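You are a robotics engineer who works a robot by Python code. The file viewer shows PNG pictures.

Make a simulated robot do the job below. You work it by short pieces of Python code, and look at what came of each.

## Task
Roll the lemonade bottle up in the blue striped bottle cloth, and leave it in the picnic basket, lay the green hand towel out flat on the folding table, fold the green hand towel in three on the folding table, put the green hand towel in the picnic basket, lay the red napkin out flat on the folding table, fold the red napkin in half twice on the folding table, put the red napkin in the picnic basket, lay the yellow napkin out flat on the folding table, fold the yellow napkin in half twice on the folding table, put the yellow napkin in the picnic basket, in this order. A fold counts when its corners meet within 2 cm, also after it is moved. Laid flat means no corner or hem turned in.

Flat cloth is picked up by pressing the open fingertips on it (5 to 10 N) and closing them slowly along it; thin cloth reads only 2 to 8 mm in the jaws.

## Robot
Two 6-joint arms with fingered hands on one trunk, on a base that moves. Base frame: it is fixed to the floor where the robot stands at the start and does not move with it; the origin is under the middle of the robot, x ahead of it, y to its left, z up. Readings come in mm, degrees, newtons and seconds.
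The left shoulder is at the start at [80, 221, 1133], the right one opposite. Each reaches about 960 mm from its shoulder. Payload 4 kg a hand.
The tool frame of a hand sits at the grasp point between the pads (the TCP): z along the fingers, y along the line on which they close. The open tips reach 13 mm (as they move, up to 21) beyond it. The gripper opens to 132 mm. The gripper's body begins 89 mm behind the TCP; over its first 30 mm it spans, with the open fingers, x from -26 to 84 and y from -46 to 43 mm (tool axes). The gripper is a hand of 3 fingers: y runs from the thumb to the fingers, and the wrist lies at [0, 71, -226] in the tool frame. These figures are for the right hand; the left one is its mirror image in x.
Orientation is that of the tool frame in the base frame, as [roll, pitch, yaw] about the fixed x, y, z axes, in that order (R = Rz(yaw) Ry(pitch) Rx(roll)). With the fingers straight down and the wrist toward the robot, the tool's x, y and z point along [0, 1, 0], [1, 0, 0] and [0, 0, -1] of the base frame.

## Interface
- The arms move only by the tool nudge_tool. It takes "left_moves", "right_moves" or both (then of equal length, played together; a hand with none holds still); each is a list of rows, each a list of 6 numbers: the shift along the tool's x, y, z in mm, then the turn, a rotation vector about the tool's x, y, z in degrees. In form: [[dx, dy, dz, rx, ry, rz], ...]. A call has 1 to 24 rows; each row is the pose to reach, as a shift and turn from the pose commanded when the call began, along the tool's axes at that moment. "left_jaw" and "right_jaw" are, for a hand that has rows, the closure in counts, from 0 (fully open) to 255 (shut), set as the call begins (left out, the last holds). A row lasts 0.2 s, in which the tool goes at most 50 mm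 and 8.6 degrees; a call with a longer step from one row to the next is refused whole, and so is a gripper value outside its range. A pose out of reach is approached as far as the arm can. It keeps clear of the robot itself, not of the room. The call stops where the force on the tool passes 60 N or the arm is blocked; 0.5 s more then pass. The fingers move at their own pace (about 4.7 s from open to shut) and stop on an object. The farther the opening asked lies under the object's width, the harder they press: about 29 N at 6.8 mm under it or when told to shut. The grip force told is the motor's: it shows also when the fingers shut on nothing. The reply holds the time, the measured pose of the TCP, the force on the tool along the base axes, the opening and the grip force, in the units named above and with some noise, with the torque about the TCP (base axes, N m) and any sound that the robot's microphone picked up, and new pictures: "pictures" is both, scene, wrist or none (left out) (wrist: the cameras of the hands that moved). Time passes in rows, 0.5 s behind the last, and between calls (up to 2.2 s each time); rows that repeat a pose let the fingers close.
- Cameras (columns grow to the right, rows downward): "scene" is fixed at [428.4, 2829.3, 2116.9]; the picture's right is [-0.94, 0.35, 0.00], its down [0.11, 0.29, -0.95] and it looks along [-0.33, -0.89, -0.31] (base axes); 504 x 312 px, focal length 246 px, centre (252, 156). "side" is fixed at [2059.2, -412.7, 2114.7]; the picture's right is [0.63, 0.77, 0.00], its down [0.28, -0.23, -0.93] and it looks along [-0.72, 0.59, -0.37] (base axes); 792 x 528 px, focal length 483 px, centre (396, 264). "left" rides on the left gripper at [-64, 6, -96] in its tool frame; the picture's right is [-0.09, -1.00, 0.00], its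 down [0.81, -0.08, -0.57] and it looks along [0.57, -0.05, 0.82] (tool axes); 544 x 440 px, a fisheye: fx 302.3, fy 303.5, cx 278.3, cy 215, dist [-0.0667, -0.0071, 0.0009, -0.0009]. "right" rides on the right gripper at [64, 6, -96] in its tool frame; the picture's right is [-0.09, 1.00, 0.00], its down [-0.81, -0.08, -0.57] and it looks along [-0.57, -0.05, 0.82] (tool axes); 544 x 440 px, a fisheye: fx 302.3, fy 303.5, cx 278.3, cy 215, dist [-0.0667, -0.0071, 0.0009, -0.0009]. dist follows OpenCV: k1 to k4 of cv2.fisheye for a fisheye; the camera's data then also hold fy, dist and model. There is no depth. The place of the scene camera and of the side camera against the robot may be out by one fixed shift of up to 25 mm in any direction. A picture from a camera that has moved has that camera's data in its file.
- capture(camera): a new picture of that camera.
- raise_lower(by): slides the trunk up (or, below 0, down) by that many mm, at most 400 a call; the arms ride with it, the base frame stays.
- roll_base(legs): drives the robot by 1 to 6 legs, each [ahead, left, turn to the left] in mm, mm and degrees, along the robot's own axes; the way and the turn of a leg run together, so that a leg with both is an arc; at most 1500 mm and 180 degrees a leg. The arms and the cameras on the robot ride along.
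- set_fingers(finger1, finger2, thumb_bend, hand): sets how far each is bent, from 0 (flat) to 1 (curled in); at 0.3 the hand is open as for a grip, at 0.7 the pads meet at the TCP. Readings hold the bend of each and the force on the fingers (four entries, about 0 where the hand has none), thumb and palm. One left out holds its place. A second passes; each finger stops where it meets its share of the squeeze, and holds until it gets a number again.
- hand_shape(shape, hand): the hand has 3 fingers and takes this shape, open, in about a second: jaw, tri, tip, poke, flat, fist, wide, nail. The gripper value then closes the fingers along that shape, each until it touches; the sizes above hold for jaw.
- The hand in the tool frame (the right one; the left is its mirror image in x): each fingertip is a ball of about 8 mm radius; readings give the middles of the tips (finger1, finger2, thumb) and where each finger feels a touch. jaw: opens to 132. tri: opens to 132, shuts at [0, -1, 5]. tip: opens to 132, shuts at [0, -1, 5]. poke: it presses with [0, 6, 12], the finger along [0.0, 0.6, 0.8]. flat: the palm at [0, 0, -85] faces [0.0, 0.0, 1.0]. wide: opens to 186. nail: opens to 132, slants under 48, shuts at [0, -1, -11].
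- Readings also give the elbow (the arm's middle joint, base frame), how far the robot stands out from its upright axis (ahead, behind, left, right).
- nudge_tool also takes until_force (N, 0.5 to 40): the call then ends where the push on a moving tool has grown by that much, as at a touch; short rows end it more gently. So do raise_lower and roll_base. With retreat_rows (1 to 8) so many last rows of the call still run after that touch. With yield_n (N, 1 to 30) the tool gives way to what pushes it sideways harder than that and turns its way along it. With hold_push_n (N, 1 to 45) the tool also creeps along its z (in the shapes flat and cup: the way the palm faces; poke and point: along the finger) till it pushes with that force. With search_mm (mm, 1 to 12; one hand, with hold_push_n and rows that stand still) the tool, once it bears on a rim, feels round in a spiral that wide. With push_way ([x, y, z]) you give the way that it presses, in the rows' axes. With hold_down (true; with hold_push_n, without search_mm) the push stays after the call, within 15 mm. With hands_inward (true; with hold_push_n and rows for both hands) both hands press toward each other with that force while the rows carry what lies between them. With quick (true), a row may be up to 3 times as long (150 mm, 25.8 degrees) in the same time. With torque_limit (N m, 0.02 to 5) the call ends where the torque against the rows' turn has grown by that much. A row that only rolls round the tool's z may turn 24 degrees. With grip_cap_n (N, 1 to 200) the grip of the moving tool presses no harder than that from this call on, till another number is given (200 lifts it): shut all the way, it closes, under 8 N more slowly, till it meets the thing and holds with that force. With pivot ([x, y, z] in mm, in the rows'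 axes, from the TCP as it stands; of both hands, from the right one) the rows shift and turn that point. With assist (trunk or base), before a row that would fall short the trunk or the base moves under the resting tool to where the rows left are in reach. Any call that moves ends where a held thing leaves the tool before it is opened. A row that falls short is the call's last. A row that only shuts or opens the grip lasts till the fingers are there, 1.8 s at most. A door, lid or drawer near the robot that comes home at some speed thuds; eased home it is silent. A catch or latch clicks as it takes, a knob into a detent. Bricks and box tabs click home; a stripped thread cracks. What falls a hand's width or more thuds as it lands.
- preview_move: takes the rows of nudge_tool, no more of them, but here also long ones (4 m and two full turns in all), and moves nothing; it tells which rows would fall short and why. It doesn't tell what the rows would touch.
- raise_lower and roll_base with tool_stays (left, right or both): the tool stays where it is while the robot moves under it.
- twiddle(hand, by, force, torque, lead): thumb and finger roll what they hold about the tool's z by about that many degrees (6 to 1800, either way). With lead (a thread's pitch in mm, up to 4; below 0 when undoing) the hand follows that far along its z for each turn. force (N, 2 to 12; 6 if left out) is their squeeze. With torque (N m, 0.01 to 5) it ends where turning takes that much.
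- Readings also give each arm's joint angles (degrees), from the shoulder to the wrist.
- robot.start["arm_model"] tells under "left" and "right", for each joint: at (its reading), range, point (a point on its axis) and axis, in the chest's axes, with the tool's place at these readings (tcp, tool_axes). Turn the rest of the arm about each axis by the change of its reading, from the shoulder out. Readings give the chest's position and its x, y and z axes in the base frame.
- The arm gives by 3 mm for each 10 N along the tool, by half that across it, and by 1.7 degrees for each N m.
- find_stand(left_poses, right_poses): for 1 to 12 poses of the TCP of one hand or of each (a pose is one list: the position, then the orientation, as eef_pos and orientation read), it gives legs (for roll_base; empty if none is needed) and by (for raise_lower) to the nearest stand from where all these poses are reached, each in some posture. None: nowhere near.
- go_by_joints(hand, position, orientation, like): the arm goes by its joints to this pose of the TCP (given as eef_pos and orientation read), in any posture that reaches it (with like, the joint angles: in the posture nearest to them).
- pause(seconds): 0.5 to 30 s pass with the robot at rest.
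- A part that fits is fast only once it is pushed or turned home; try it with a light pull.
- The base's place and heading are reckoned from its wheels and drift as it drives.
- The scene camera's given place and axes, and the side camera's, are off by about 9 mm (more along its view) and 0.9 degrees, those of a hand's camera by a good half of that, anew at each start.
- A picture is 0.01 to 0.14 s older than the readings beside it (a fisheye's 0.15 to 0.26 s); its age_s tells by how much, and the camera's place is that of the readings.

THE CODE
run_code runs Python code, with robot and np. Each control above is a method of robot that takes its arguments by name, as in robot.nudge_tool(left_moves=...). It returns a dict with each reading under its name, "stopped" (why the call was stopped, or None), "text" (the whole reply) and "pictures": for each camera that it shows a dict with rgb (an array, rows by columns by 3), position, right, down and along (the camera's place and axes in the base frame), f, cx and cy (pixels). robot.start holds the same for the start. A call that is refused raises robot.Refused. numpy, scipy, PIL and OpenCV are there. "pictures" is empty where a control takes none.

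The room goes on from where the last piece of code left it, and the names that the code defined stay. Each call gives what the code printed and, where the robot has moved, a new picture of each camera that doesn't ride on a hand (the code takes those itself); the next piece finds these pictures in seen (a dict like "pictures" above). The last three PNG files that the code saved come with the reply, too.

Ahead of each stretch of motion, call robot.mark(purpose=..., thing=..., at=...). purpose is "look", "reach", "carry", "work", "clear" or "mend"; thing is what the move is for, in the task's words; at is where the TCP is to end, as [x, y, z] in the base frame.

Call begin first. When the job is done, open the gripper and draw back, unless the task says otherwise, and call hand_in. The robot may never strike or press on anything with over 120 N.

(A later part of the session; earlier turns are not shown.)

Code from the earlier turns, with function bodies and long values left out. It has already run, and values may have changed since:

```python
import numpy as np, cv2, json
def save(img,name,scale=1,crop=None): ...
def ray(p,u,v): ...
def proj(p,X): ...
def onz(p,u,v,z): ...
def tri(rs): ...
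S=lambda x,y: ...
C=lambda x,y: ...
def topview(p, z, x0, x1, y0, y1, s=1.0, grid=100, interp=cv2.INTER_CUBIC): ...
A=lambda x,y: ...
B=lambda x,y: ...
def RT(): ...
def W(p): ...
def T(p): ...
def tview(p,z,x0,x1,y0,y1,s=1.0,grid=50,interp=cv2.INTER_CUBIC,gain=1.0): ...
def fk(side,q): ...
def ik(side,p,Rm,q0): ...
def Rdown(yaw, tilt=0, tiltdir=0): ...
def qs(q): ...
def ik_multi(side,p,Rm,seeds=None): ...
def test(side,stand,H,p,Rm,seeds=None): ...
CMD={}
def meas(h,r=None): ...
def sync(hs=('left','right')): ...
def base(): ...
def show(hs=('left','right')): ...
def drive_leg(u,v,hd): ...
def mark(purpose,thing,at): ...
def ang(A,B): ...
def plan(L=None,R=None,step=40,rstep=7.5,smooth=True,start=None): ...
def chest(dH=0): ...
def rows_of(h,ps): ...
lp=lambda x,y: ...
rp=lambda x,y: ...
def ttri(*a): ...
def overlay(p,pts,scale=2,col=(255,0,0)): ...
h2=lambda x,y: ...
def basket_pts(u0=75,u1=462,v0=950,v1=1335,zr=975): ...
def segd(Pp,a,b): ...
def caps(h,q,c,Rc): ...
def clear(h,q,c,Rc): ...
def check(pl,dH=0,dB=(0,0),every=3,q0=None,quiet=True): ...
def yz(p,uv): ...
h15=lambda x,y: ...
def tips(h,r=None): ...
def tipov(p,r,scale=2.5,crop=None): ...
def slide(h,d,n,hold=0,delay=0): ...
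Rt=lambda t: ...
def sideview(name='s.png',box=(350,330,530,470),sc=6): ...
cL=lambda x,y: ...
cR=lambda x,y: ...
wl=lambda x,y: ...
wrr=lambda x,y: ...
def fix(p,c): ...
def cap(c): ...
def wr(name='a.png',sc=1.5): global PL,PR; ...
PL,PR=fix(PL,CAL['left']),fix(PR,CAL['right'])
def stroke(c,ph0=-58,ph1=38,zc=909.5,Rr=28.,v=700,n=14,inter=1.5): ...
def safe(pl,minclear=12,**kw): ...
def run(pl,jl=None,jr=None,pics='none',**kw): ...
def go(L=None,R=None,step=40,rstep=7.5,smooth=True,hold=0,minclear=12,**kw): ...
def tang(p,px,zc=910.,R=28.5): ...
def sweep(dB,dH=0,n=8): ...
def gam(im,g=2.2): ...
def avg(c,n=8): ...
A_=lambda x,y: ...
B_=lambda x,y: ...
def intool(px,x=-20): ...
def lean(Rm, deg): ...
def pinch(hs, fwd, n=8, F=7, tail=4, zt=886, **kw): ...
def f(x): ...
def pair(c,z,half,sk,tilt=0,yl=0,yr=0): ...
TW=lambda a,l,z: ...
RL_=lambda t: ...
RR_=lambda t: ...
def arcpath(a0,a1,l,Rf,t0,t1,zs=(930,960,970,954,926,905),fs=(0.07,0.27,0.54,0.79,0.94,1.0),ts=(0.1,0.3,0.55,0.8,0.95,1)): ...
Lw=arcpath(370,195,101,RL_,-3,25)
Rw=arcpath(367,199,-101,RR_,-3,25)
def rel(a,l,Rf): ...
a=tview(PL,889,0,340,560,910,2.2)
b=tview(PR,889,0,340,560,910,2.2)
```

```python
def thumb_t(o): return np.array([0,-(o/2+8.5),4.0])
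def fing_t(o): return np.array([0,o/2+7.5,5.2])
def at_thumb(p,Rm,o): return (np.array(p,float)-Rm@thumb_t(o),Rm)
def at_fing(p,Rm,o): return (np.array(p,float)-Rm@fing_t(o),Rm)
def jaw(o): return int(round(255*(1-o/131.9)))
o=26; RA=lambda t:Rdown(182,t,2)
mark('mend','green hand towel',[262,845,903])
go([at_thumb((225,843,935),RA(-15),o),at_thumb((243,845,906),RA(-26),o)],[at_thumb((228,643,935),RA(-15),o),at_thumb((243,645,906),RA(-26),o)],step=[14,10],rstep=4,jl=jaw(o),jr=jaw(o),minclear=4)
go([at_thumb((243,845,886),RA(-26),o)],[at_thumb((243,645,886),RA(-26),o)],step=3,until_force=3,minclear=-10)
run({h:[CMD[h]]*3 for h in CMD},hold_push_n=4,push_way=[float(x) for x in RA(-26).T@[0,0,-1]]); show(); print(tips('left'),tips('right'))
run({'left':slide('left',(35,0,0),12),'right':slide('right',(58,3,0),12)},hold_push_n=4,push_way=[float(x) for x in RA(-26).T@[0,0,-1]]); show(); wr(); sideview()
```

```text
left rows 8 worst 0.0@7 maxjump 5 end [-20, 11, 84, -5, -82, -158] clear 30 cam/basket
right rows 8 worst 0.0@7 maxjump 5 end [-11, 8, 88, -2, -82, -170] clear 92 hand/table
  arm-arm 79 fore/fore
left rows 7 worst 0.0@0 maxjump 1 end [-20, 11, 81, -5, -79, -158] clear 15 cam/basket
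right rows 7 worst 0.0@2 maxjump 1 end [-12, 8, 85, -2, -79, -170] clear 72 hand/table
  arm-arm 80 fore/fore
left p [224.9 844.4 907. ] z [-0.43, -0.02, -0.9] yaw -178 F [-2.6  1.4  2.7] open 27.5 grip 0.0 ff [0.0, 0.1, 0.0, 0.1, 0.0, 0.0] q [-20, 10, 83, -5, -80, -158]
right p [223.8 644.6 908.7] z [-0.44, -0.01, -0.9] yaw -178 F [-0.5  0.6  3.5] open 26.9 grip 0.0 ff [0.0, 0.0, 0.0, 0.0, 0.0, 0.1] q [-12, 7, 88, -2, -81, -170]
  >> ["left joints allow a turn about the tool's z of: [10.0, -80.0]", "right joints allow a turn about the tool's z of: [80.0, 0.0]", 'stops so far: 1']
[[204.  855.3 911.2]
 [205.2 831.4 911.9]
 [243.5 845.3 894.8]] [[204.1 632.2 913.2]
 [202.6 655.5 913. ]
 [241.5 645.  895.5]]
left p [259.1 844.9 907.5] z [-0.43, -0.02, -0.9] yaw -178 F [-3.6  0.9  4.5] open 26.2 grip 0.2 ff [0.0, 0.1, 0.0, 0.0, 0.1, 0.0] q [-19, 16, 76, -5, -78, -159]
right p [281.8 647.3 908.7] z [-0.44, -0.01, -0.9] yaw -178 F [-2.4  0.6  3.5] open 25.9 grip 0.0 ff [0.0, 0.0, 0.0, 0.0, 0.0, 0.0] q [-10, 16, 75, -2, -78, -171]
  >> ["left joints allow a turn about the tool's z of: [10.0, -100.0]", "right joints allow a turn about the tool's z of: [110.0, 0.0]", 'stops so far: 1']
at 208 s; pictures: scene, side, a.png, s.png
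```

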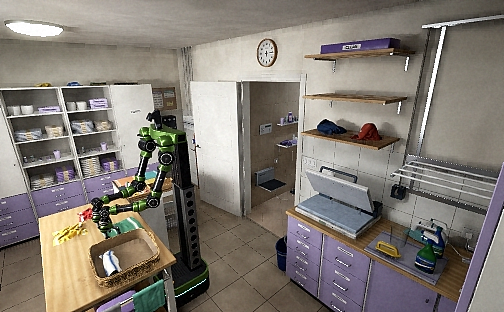

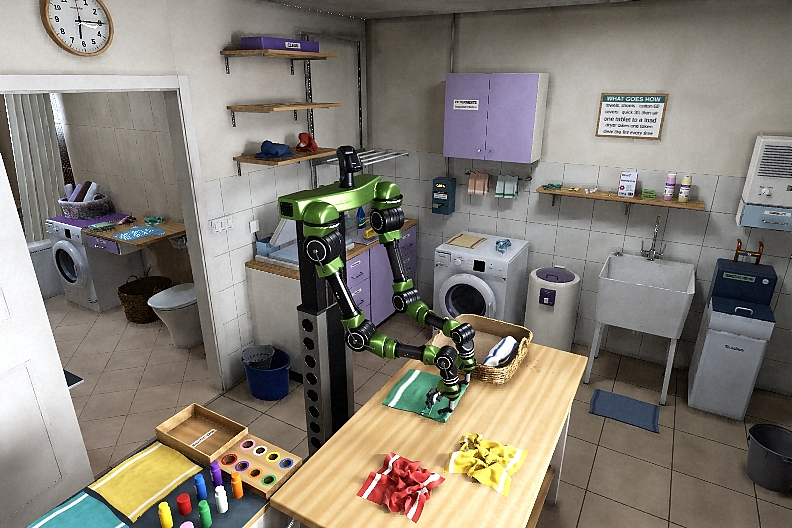

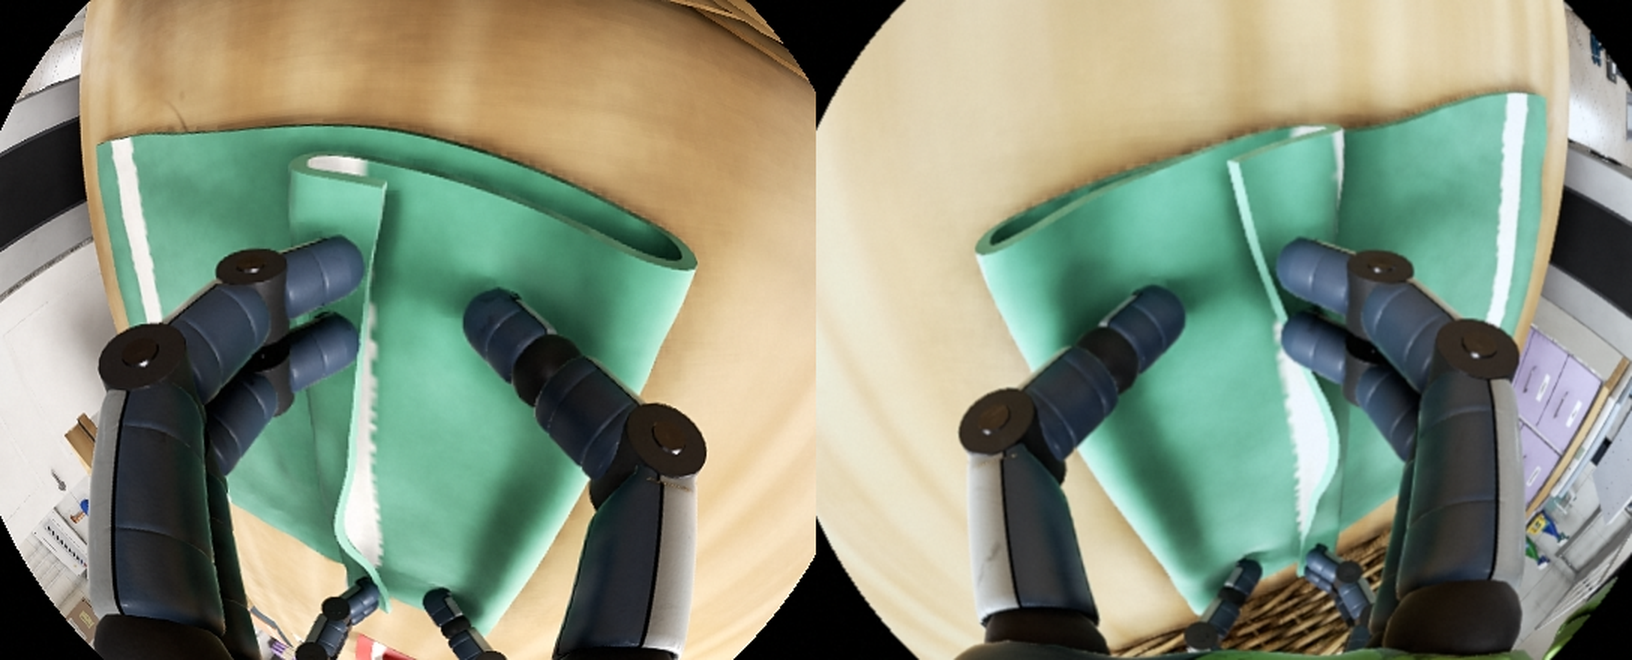

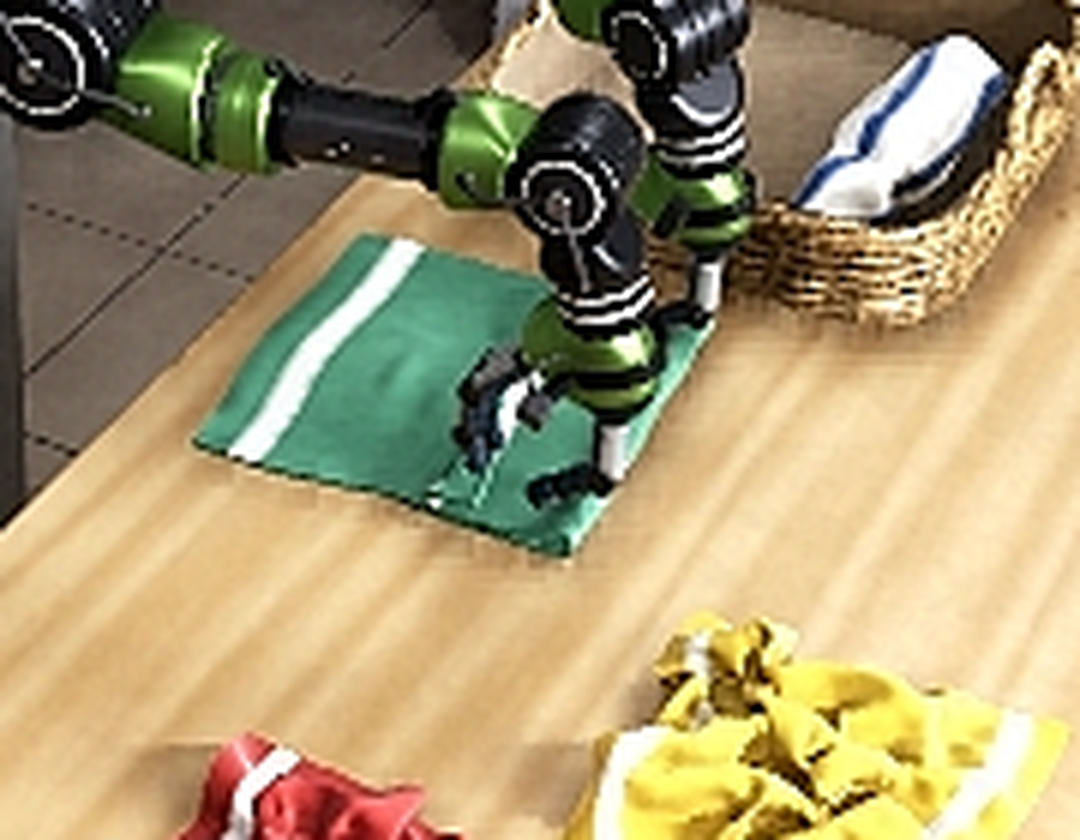

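```python
TP={h:CMD[h][0]+CMD[h][1]@thumb_t(26) for h in CMD}; print(TP)
down=lambda h:[float(x) for x in CMD[h][1].T@[0,0,-1]]
mark('mend','green hand towel',[220,845,903])
def tilt_for(o,dh): return -np.degrees(np.arcsin((dh+1.2)/(o+16)))
pl={h:[at_thumb(TP[h],RA(t),26) for t in np.linspace(-26,tilt_for(26,5.5),6)[1:]] for h in CMD}
run(safe(pl,0),hold_push_n=4,push_way=down('left')); show(); print(tips('left'),tips('right'))
os_=np.minimum(26+5.6*np.arange(1,15),100)
pl={h:[at_thumb(TP[h],RA(tilt_for(o,5.5)),o) for o in os_] for h in CMD}
run(safe(pl,0),jl=jaw(100),jr=jaw(100),hold_push_n=4,push_way=down('left')); show(); print(tips('left'),tips('right')); wr(); sideview()
```

```text
{'left': array([278. , 845.2, 894.5]), 'right': array([300. , 648.1, 896.2])}
left rows 5 worst 0.0@1 maxjump 3 end [-22, 6, 88, -13, -66, -154] clear 22 cam/basket
right rows 5 worst 0.0@1 maxjump 3 end [-12, 5, 89, -6, -64, -168] clear 84 hand/table
  arm-arm 78 fore/fore
left p [256.5 844.3 903.2] z [-0.16, -0.0, -0.99] yaw -178 F [-1.6  0.6  2.5] open 26.4 grip 0.1 ff [0.1, 0.0, 0.1, 0.0, 0.1, 0.0] q [-22, 5, 89, -13, -66, -154]
right p [279.2 647.5 903.9] z [-0.16, -0.01, -0.99] yaw -178 F [-1.4 -0.2  3.3] open 24.6 grip 0.0 ff [0.0, 0.0, 0.1, 0.1, 0.1, 0.0] q [-12, 5, 89, -6, -64, -168]
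  >> ["left joints allow a turn about the tool's z of: [10.0, -100.0]", "right joints allow a turn about the tool's z of: [110.0, 0.0]", 'stops so far: 1']
[[235.3 855.2 901.5]
 [236.2 831.4 902.3]
 [278.8 845.1 894.2]] [[259.  635.1 902.5]
 [257.6 658.4 902.1]
 [300.2 647.7 896.1]]
left rows 14 worst 0.0@7 maxjump 1 end [-26, -3, 97, -18, -62, -148] clear 23 cam/basket
right rows 14 worst 0.0@5 maxjump 1 end [-14, -4, 98, -8, -59, -166] clear 87 hand/table
  arm-arm 78 fore/fore
left p [220.4 843.  900. ] z [-0.05, -0.01, -1.0] yaw -178 F [ 1.4 -0.1  4.4] open 99.4 grip 0.1 ff [0.1, 0.1, 0.0, 0.0, 0.0, 0.1] q [-26, -3, 97, -19, -62, -148]
right p [242.4 646.  901. ] z [-0.05, -0.0, -1.0] yaw -178 F [0.7 0.4 4.5] open 99.5 grip 0.1 ff [0.0, 0.0, 0.0, 0.0, 0.0, 0.0] q [-14, -4, 98, -9, -58, -166]
  >> ["left joints allow a turn about the tool's z of: [10.0, -90.0]", "right joints allow a turn about the tool's z of: [100.0, 0.0]", 'stops so far: 1']
[[162.2 852.3 896.2]
 [163.1 828.9 898.3]
 [279.6 845.8 893.3]] [[185.4 632.1 899.3]
 [184.8 656.6 899.1]
 [301.1 648.  893.6]]
at 213 s; pictures: scene, side, a.png, s.png
```

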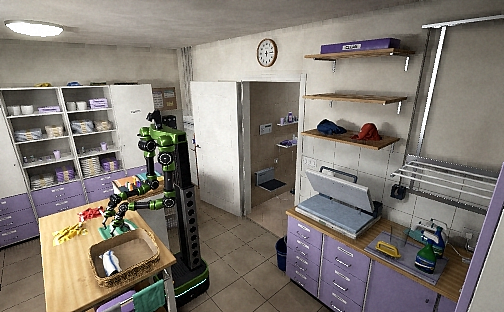

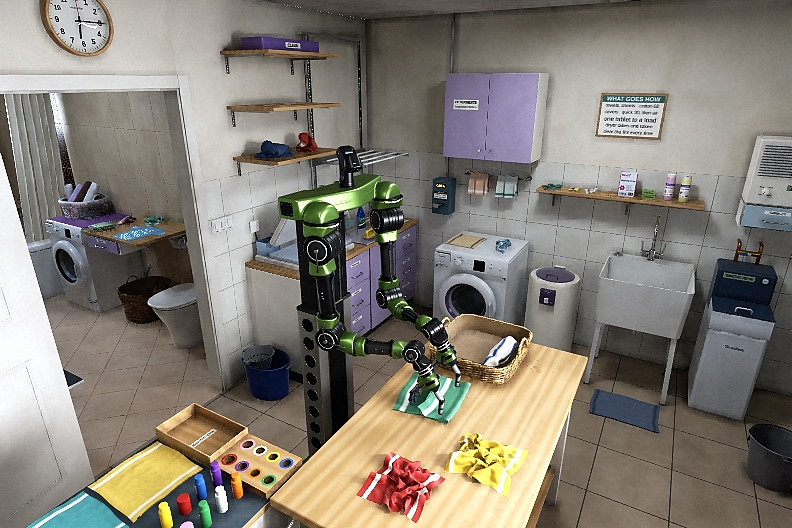

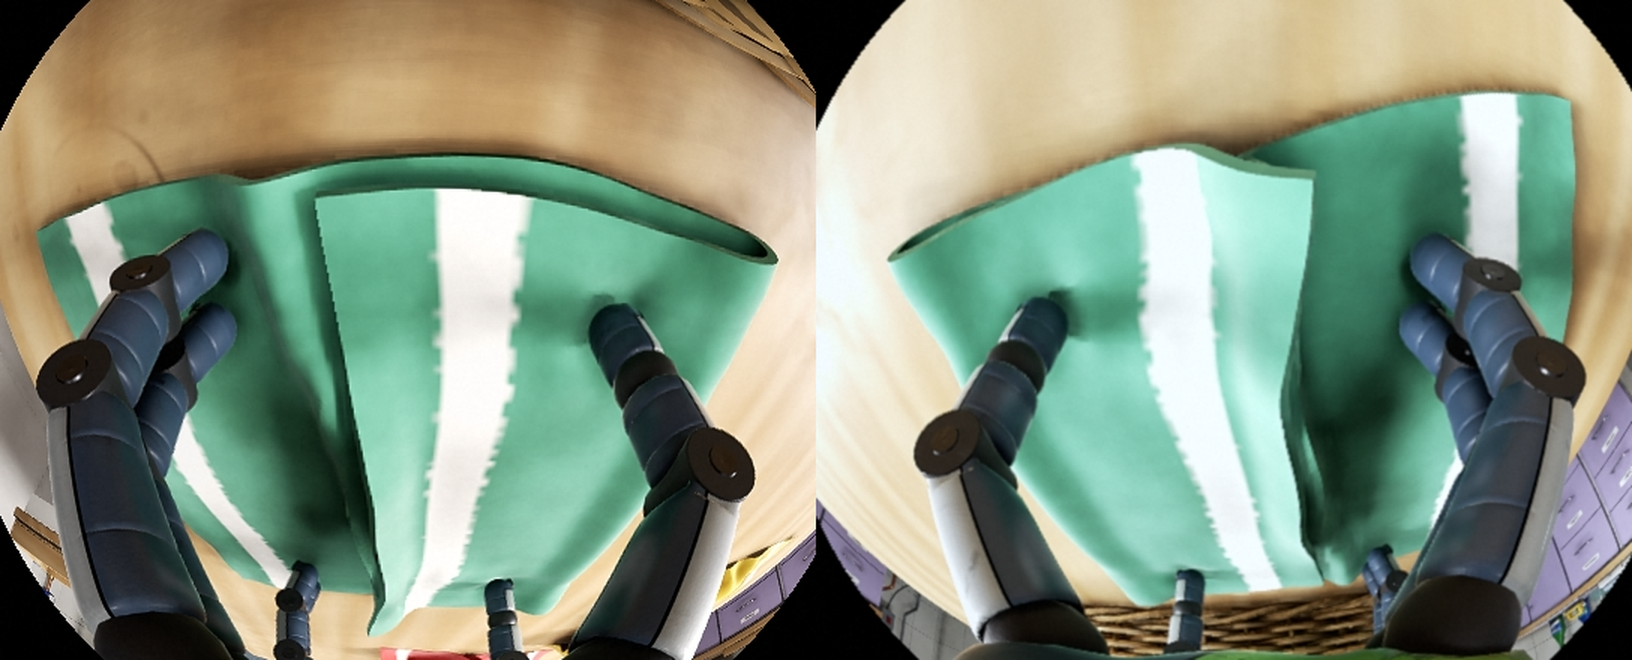

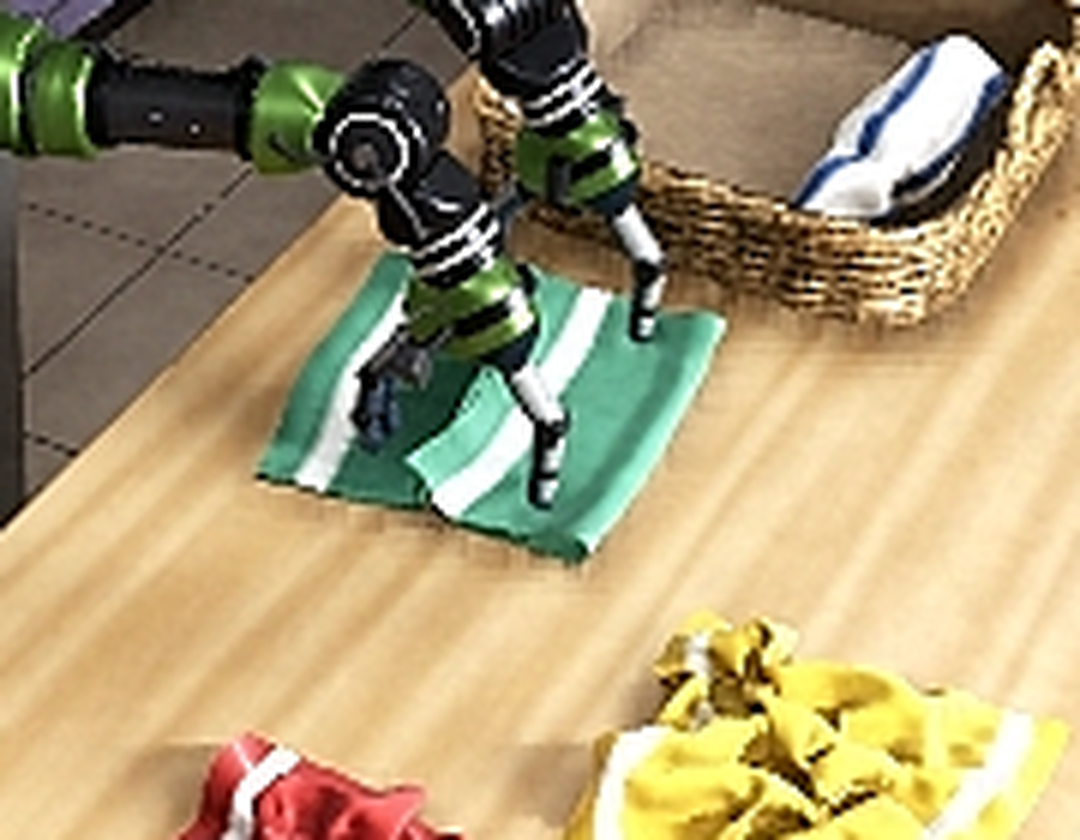

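```python
sync()
mark('reach','green hand towel',[95,835,935])
go([((218,843,922),RA(-2)),((110,835,945),RA(2))],[((240,646,923),RA(-2)),((140,630,945),RA(2))],step=[12,28]); show(); wr()
a=tview(PL,887,0,360,560,910,2.2); b=tview(PR,887,0,360,560,910,2.2); save(np.hstack([a,b]),'b.png')
```

```text
left rows 6 worst 0.0@4 maxjump 7 end [-41, -19, 118, -29, -68, -134] clear 33 cam/basket
right rows 6 worst 0.0@3 maxjump 7 end [-17, -23, 120, -12, -57, -162] clear 99 hand/table
  arm-arm 78 fore/fore
left p [109.5 835.8 944.7] z [0.02, 0.0, -1.0] yaw -178 F [-0.   0.2  0. ] open 99.4 grip 0.0 ff [0.0, 0.0, 0.1, 0.0, 0.1, 0.0] q [-40, -19, 118, -28, -68, -135]
right p [139.8 630.4 944.2] z [0.02, -0.0, -1.0] yaw -178 F [ 0.3 -0.6 -0.4] open 99.8 grip 0.0 ff [0.0, 0.0, 0.0, 0.0, 0.1, 0.1] q [-17, -22, 120, -12, -58, -161]
  >> ["left joints allow a turn about the tool's z of: [20.0, -70.0]", "right joints allow a turn about the tool's z of: [90.0, 0.0]", 'stops so far: 1']
at 215 s; pictures: scene, side, a.png, b.png
```

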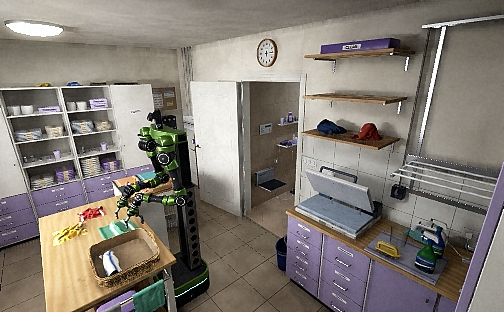

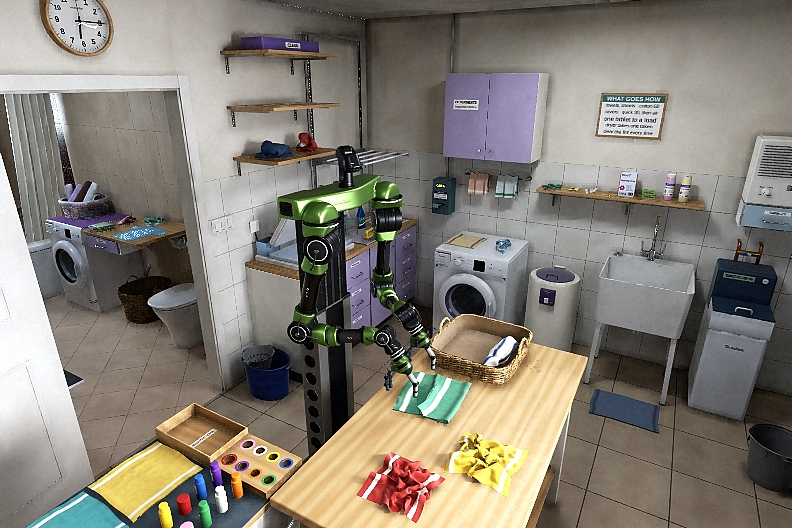

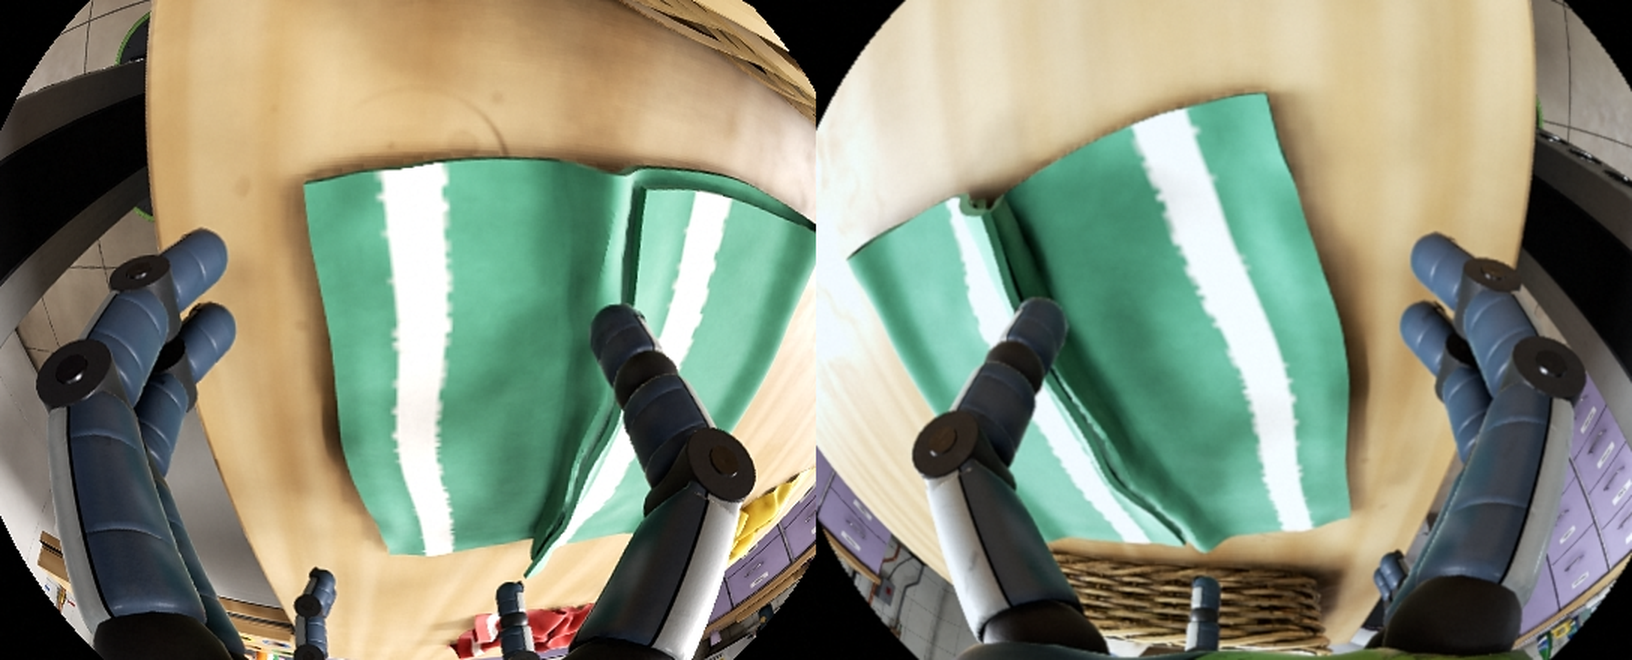

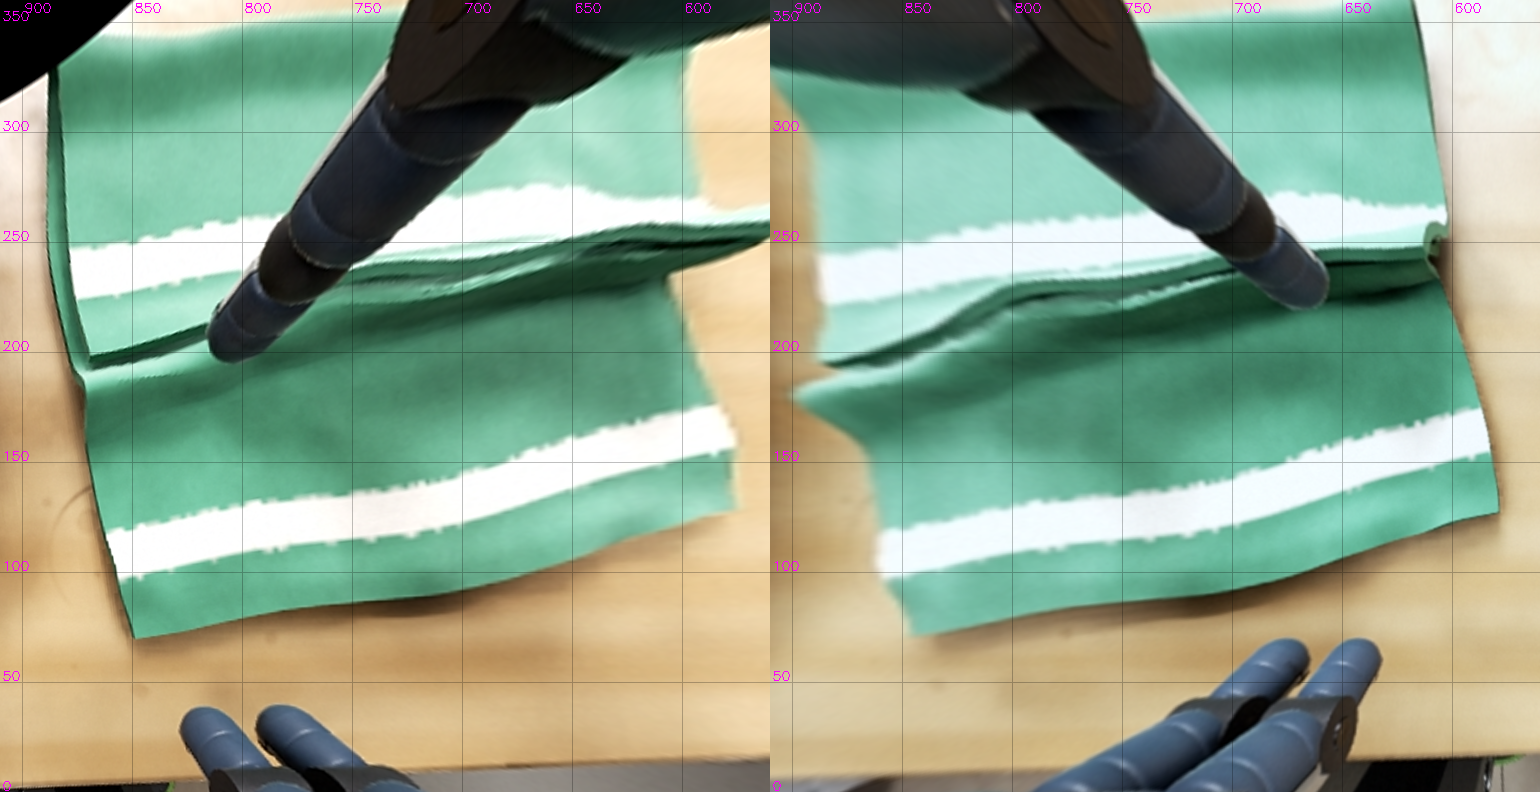

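```python
mark('reach','green hand towel',[97,821,897])
RL2=lambda t,y=191:Rdown(y,t,y-180); RR2=lambda t,y=187:Rdown(y,t,y-180)
go([((97.5,821.5,925),RL2(3)),((97.5,821.5,905),RL2(3))],[((141,614,925),RR2(3)),((141,614,905),RR2(3))],step=[4,5],jl=jaw(38),jr=jaw(38),minclear=4); show(); print(tips('left'),tips('right'))
mark('work','green hand towel',[97,821,896])
pinch(['left','right'],{'left':(0,0,0),'right':(0,0,0)},n=6,tail=3); wr()
```

```text
left rows 11 worst 0.0@10 maxjump 3 end [-47, -18, 110, -38, -70, -116] clear 46 cam/basket
right rows 11 worst 2.9@6 maxjump 2 end [-12, -24, 114, -6, -48, -172] clear 90 hand/table
  arm-arm 83 fore/fore
Traceback (most recent call last):
  File "code70", line 4, in <module>
    go([((97.5,821.5,925),RL2(3)),((97.5,821.5,905),RL2(3))],[((141,614,925),RR2(3)),((141,614,905),RR2(3))],step=[4,5],jl=jaw(38),jr=jaw(38),minclear=4); show(); print(tips('left'),tips('right'))
    ~~^^^^^^^^^^^^^^^^^^^^^^^^^^^^^^^^^^^^^^^^^^^^^^^^^^^^^^^^^^^^^^^^^^^^^^^^^^^^^^^^^^^^^^^^^^^^^^^^^^^^^^^^^^^^^^^^^^^^^^^^^^^^^^^^^^^^^^^^^^^^^^^^^^^
  File "code32", line 33, in go
    return run(safe(pl,minclear),**kw)
               ~~~~^^^^^^^^^^^^^
  File "code32", line 11, in safe
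    if float(w[w.index('worst')+1].split('@')[0])>2.5 or float(w[w.index('clear')+1])<minclear or float(w[w.index('maxjump')+1])>28: raise RuntimeError('plan not ok')
                                                                                                                                     ^^^^^^^^^^^^^^^^^^^^^^^^^^^^^^^^^
RuntimeError: plan not ok
at 215 s; pictures: none, as the robot has not moved
```

```python
RR2=lambda t,y=183:Rdown(y,t,y-180)
mark('reach','green hand towel',[97,821,897])
go([((97.5,821.5,925),RL2(3)),((97.5,821.5,905),RL2(3))],[((141,614,925),RR2(3)),((141,614,905),RR2(3))],step=[4,5],jl=jaw(38),jr=jaw(38),minclear=4); show(); print(tips('left'),tips('right'))
mark('work','green hand towel',[97,821,896])
pinch(['left','right'],{'left':(0,0,0),'right':(0,0,0)},n=6,tail=3); wr()
```

```text
left rows 11 worst 0.0@10 maxjump 3 end [-47, -18, 110, -38, -70, -116] clear 46 cam/basket
right rows 11 worst 0.0@2 maxjump 2 end [-13, -24, 114, -10, -48, -166] clear 90 hand/table
  arm-arm 81 fore/fore
left p [ 96.1 822.3 904.5] z [0.04, 0.01, -1.0] yaw -169 F [-0.4  0.1  0. ] open 37.2 grip 0.1 ff [0.0, 0.1, 0.0, 0.0, 0.0, 0.1] q [-47, -18, 110, -37, -70, -117]
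right p [139.9 613.8 904.2] z [0.04, 0.0, -1.0] yaw -177 F [-0.4 -0.3 -0.1] open 38.3 grip 0.0 ff [0.1, 0.1, 0.0, 0.0, 0.0, 0.1] q [-13, -24, 114, -10, -49, -166]
  >> ["left joints allow a turn about the tool's z of: [40.0, -70.0]", "right joints allow a turn about the tool's z of: [110.0, 0.0]", 'stops so far: 1']
[[ 67.  828.7 898.2]
 [ 71.9 805.8 898.3]
 [124.3 827.6 901.5]] [[115.4 600.3 898.4]
 [114.  624.1 898.1]
 [167.9 615.1 901.5]]
left p [ 95.8 822.1 895. ] z [0.04, 0.01, -1.0] yaw -169 F [-1.3  1.3  6.8] open 38.0 grip 0.0 ff [1.2, 3.7, 0.0, 0.0, 0.1, 0.0] q [-47, -18, 108, -37, -69, -116]
right p [139.6 614.5 896.9] z [0.04, 0.01, -1.0] yaw -177 F [ 0.1 -1.3  6.5] open 38.0 grip 0.0 ff [0.0, 0.0, 0.0, 0.0, 0.0, 0.0] q [-13, -23, 113, -10, -48, -166]
  >> ["left joints allow a turn about the tool's z of: [40.0, -70.0]", "right joints allow a turn about the tool's z of: [110.0, 0.0]", 'stops so far: 1']
left p [ 96.7 821.4 893.6] z [0.05, 0.01, -1.0] yaw -169 F [ 0.7 -0.4  7.2] open 2.9 grip 29.0 ff [0.8, 0.0, 0.0, 0.0, 0.0, 0.0] q [-47, -18, 108, -38, -69, -115]
right p [140.3 614.8 895.6] z [0.05, 0.01, -1.0] yaw -177 F [-0.5  0.9  7. ] open 0.8 grip 29.0 ff [0.1, 0.0, 0.1, 0.0, 0.0, 0.0] q [-13, -23, 113, -10, -48, -165]
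  >> ["left joints allow a turn about the tool's z of: [40.0, -70.0]", "right joints allow a turn about the tool's z of: [110.0, 0.0]", 'stops so far: 1']
at 225 s; pictures: scene, side, a.png
```

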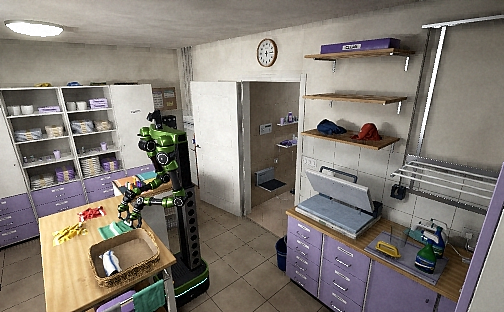

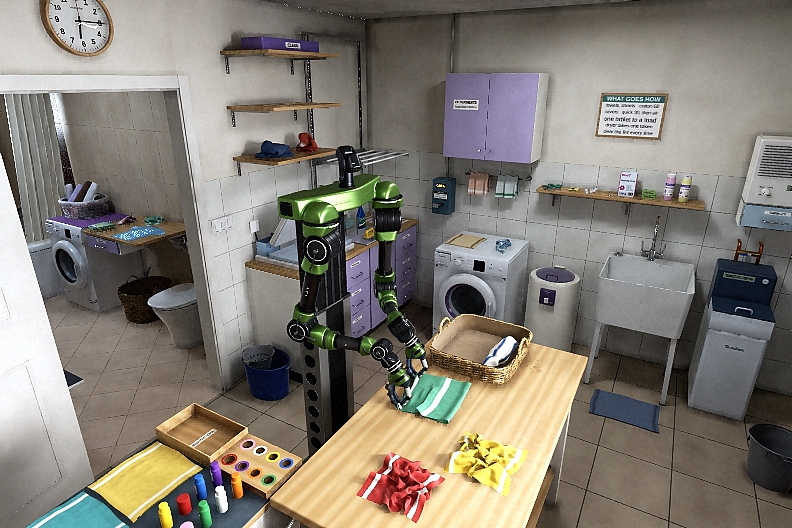

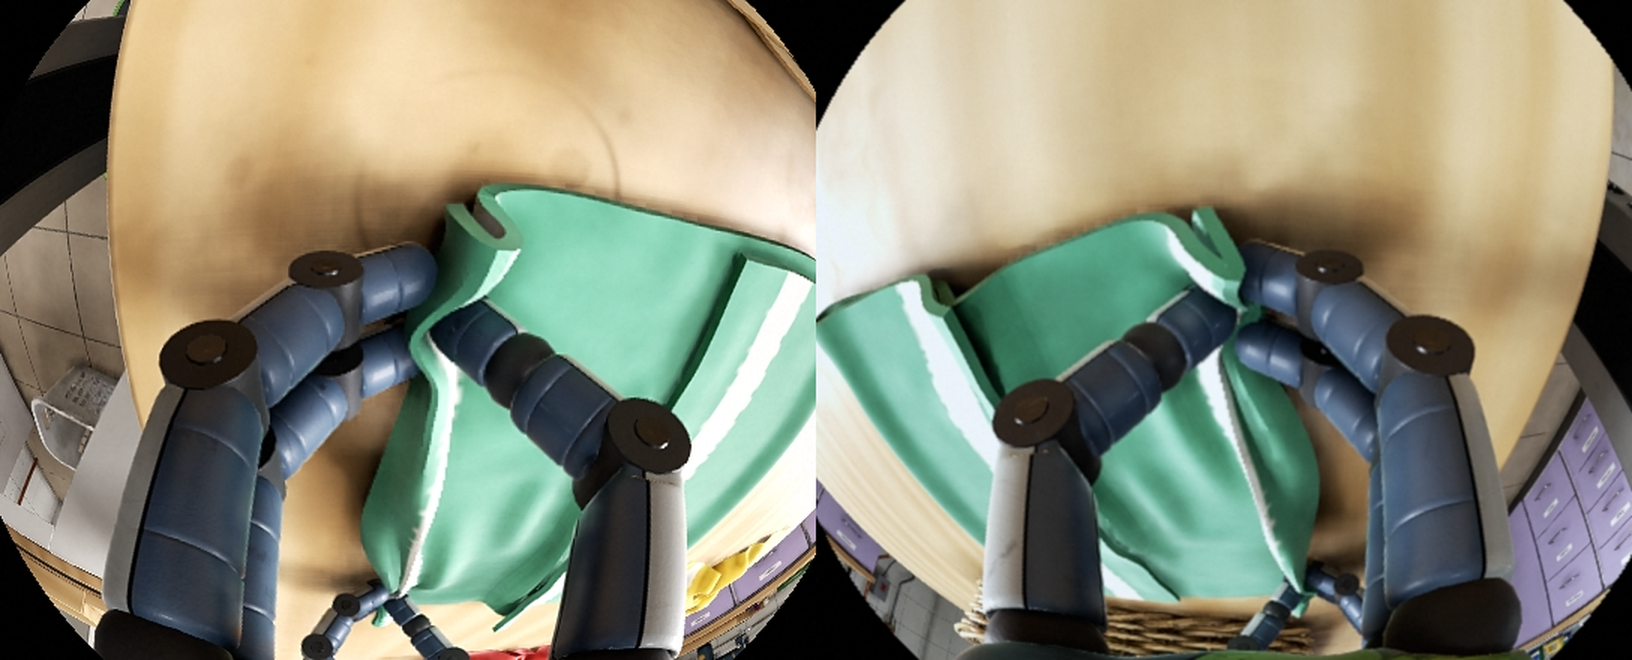

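```python
mark('work','green hand towel',[88,826,901])
go([((88,827,901),RL2(2,187))],[((103,618,902),RR2(2))],step=7,minclear=4); show(); wr(); 
a=tview(PL,889,40,380,560,910,2.2); b=tview(PR,889,40,380,560,910,2.2); save(np.hstack([a,b]),'b.png')
sd=cap('side'); sd['rgb']=avg('side',6); save(tview(sd,889,20,400,540,940,2.4),'s.png')
```

```text
left rows 6 worst 0.0@3 maxjump 1 end [-46, -20, 111, -35, -67, -120] clear 37 cam/basket
right rows 6 worst 0.0@0 maxjump 1 end [-17, -28, 117, -12, -48, -161] clear 80 hand/table
  arm-arm 80 fore/fore
left p [ 87.4 828.1 900.7] z [0.03, 0.0, -1.0] yaw -173 F [ 0.4 -1.8 -0.2] open 2.9 grip 29.0 ff [0.0, 0.0, 0.1, 0.0, 0.1, 0.0] q [-46, -20, 111, -35, -67, -120]
right p [103.1 617.4 900.7] z [0.04, -0.0, -1.0] yaw -177 F [ 0.4  1.6 -0.1] open 0.8 grip 29.0 ff [0.0, 0.0, 0.1, 0.0, 0.0, 0.0] q [-17, -29, 117, -13, -48, -160]
  >> ["left joints allow a turn about the tool's z of: [30.0, -70.0]", "right joints allow a turn about the tool's z of: [100.0, 0.0]", 'stops so far: 1']
at 227 s; pictures: scene, side, a.png, b.png, s.png
```

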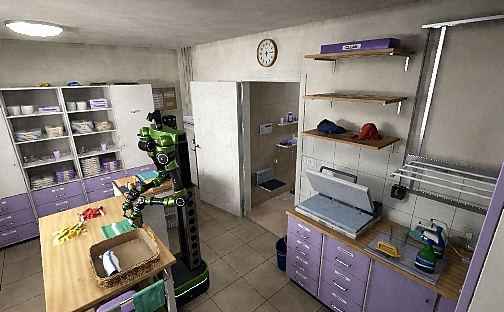

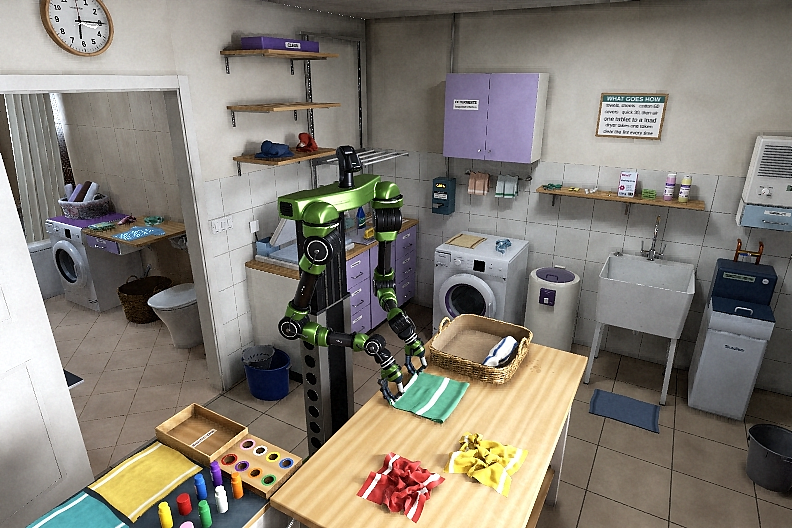

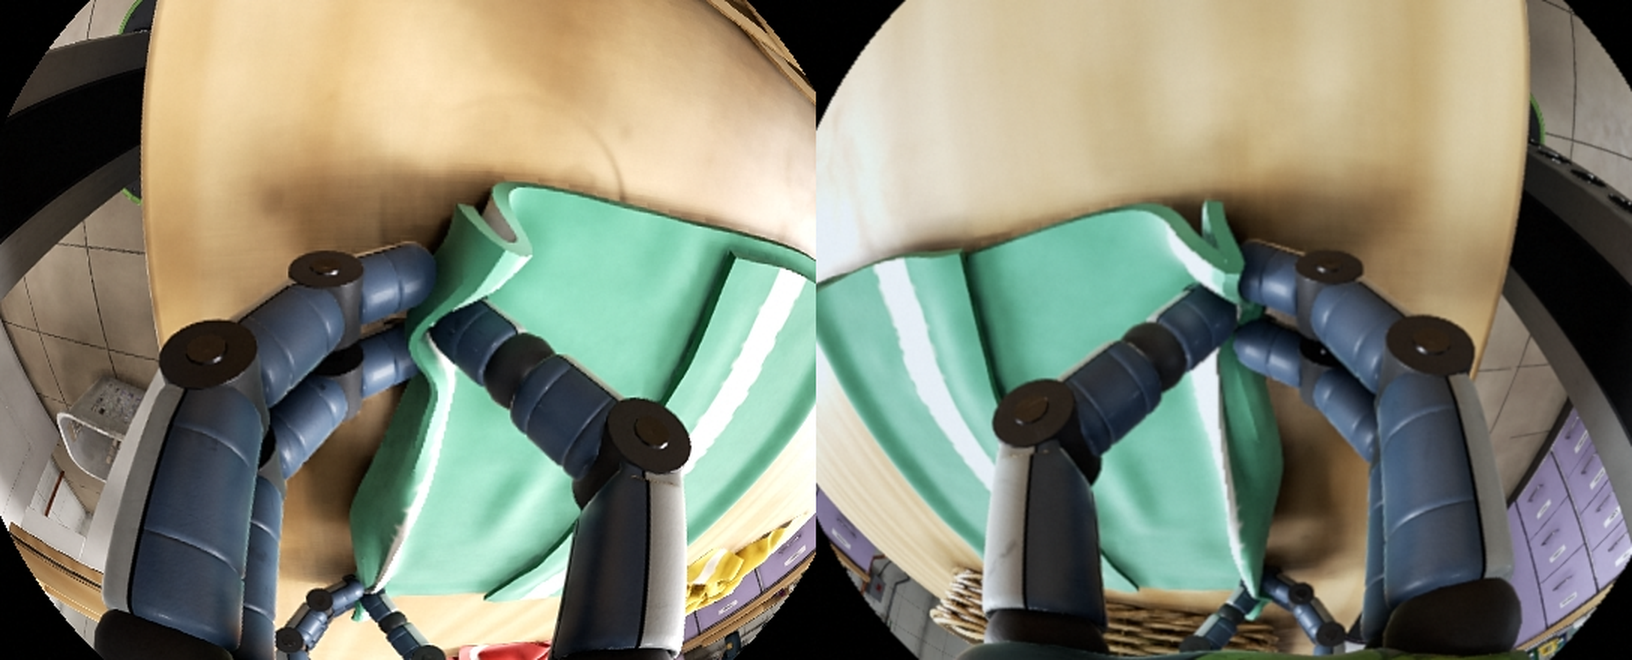

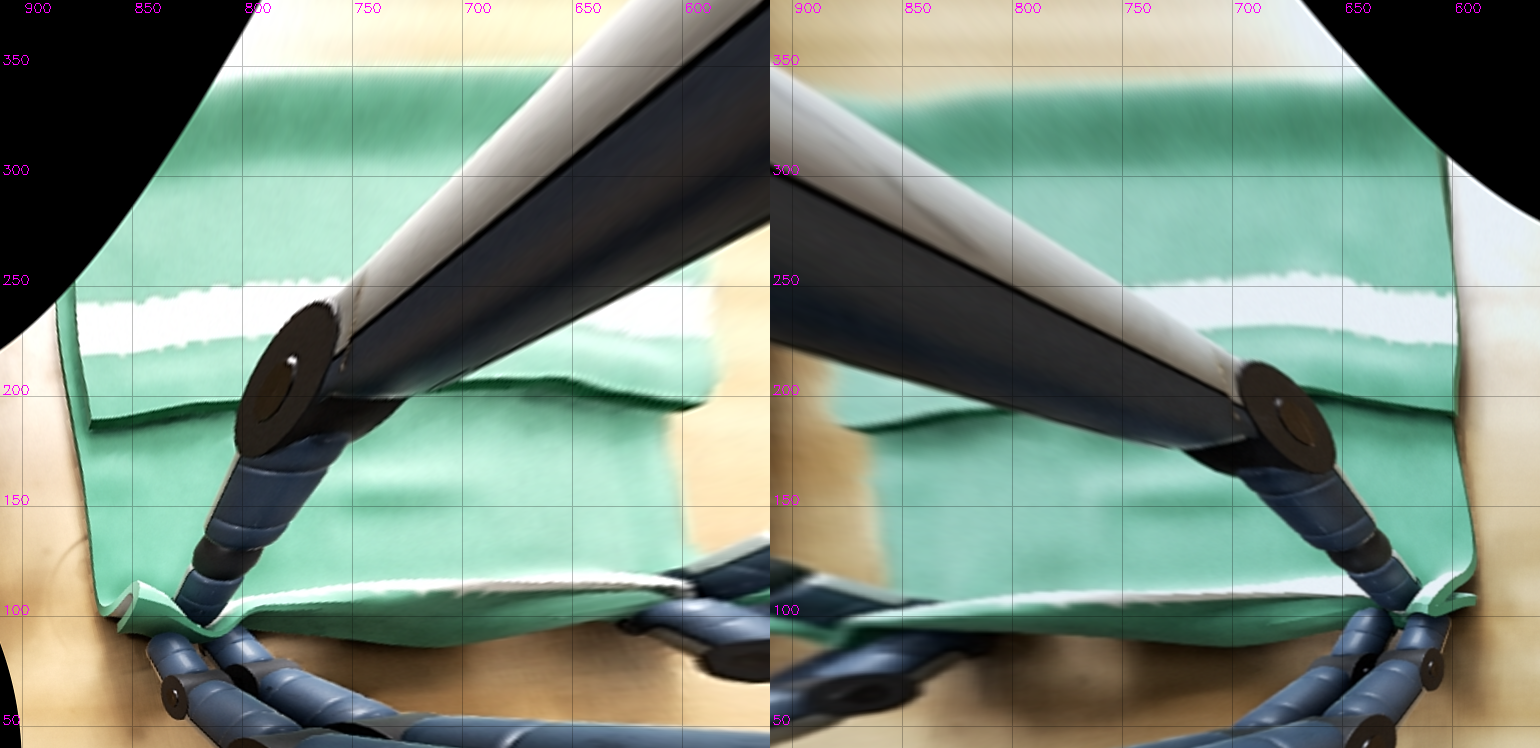

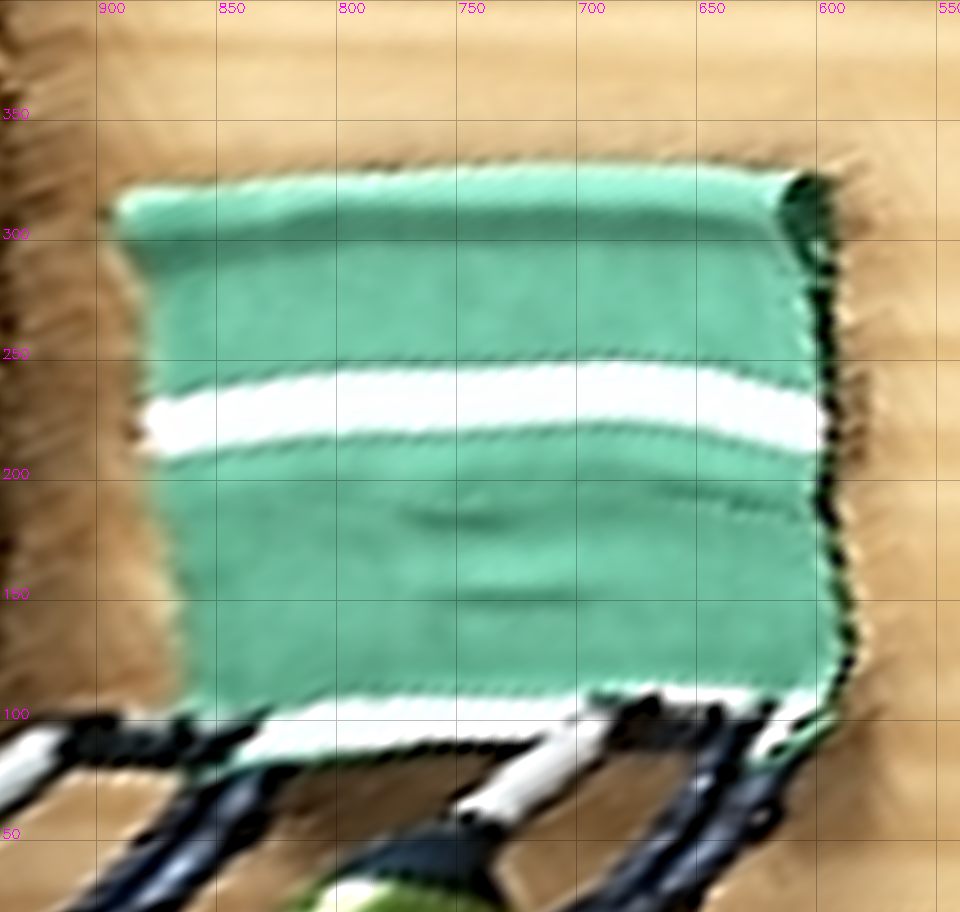

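```python
def arc2(p0,p1,Rf,t0,t1,zs,fs=(0.07,0.26,0.52,0.77,0.93,1.0),ts=(0.1,0.3,0.55,0.8,0.95,1)):
    p0=np.array(p0,float); p1=np.array(p1,float)
    return [(np.r_[p0+(p1-p0)*f,z],Rf(t0+(t1-t0)*t)) for f,z,t in zip(fs,zs,ts)]
zs=(930,960,973,962,938,923)
Lw=arc2((88,827),(289,845),lambda t:Rdown(183,t,3),2,-35,zs); Rw=arc2((103,618),(298,636),lambda t:Rdown(181,t,1),2,-35,zs)
mark('work','green hand towel',Lw[-1][0])
go(Lw,Rw,step=[14,17,17,17,14,9],rstep=4,minclear=4); show(); wr(); sideview()
```

```text
left rows 17 worst 0.0@13 maxjump 6 end [-16, 28, 59, -2, -82, -161] clear 26 cam/basket
right rows 17 worst 1.5@16 maxjump 6 end [-8, 26, 62, -1, -83, -172] clear 87 hand/table
  arm-arm 85 fore/fore
left p [289.1 845.8 921.6] z [-0.57, -0.03, -0.82] yaw -177 F [-2.5 -0.6 -1.3] open 2.9 grip 29.6 ff [0.0, 0.1, 0.0, 0.1, 0.0, 0.0] q [-16, 27, 61, -2, -83, -161]
right p [298.4 635.6 921.1] z [-0.58, -0.01, -0.82] yaw -179 F [-1.2  2.7  1.9] open 1.2 grip 29.1 ff [0.0, 0.1, 0.0, 0.0, 0.1, 0.0] q [-8, 25, 63, -1, -83, -172]
  >> ["left joints allow a turn about the tool's z of: [10.0, -60.0]", "right joints allow a turn about the tool's z of: [80.0, 0.0]", 'stops so far: 1']
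at 231 s; pictures: scene, side, a.png, s.png
```

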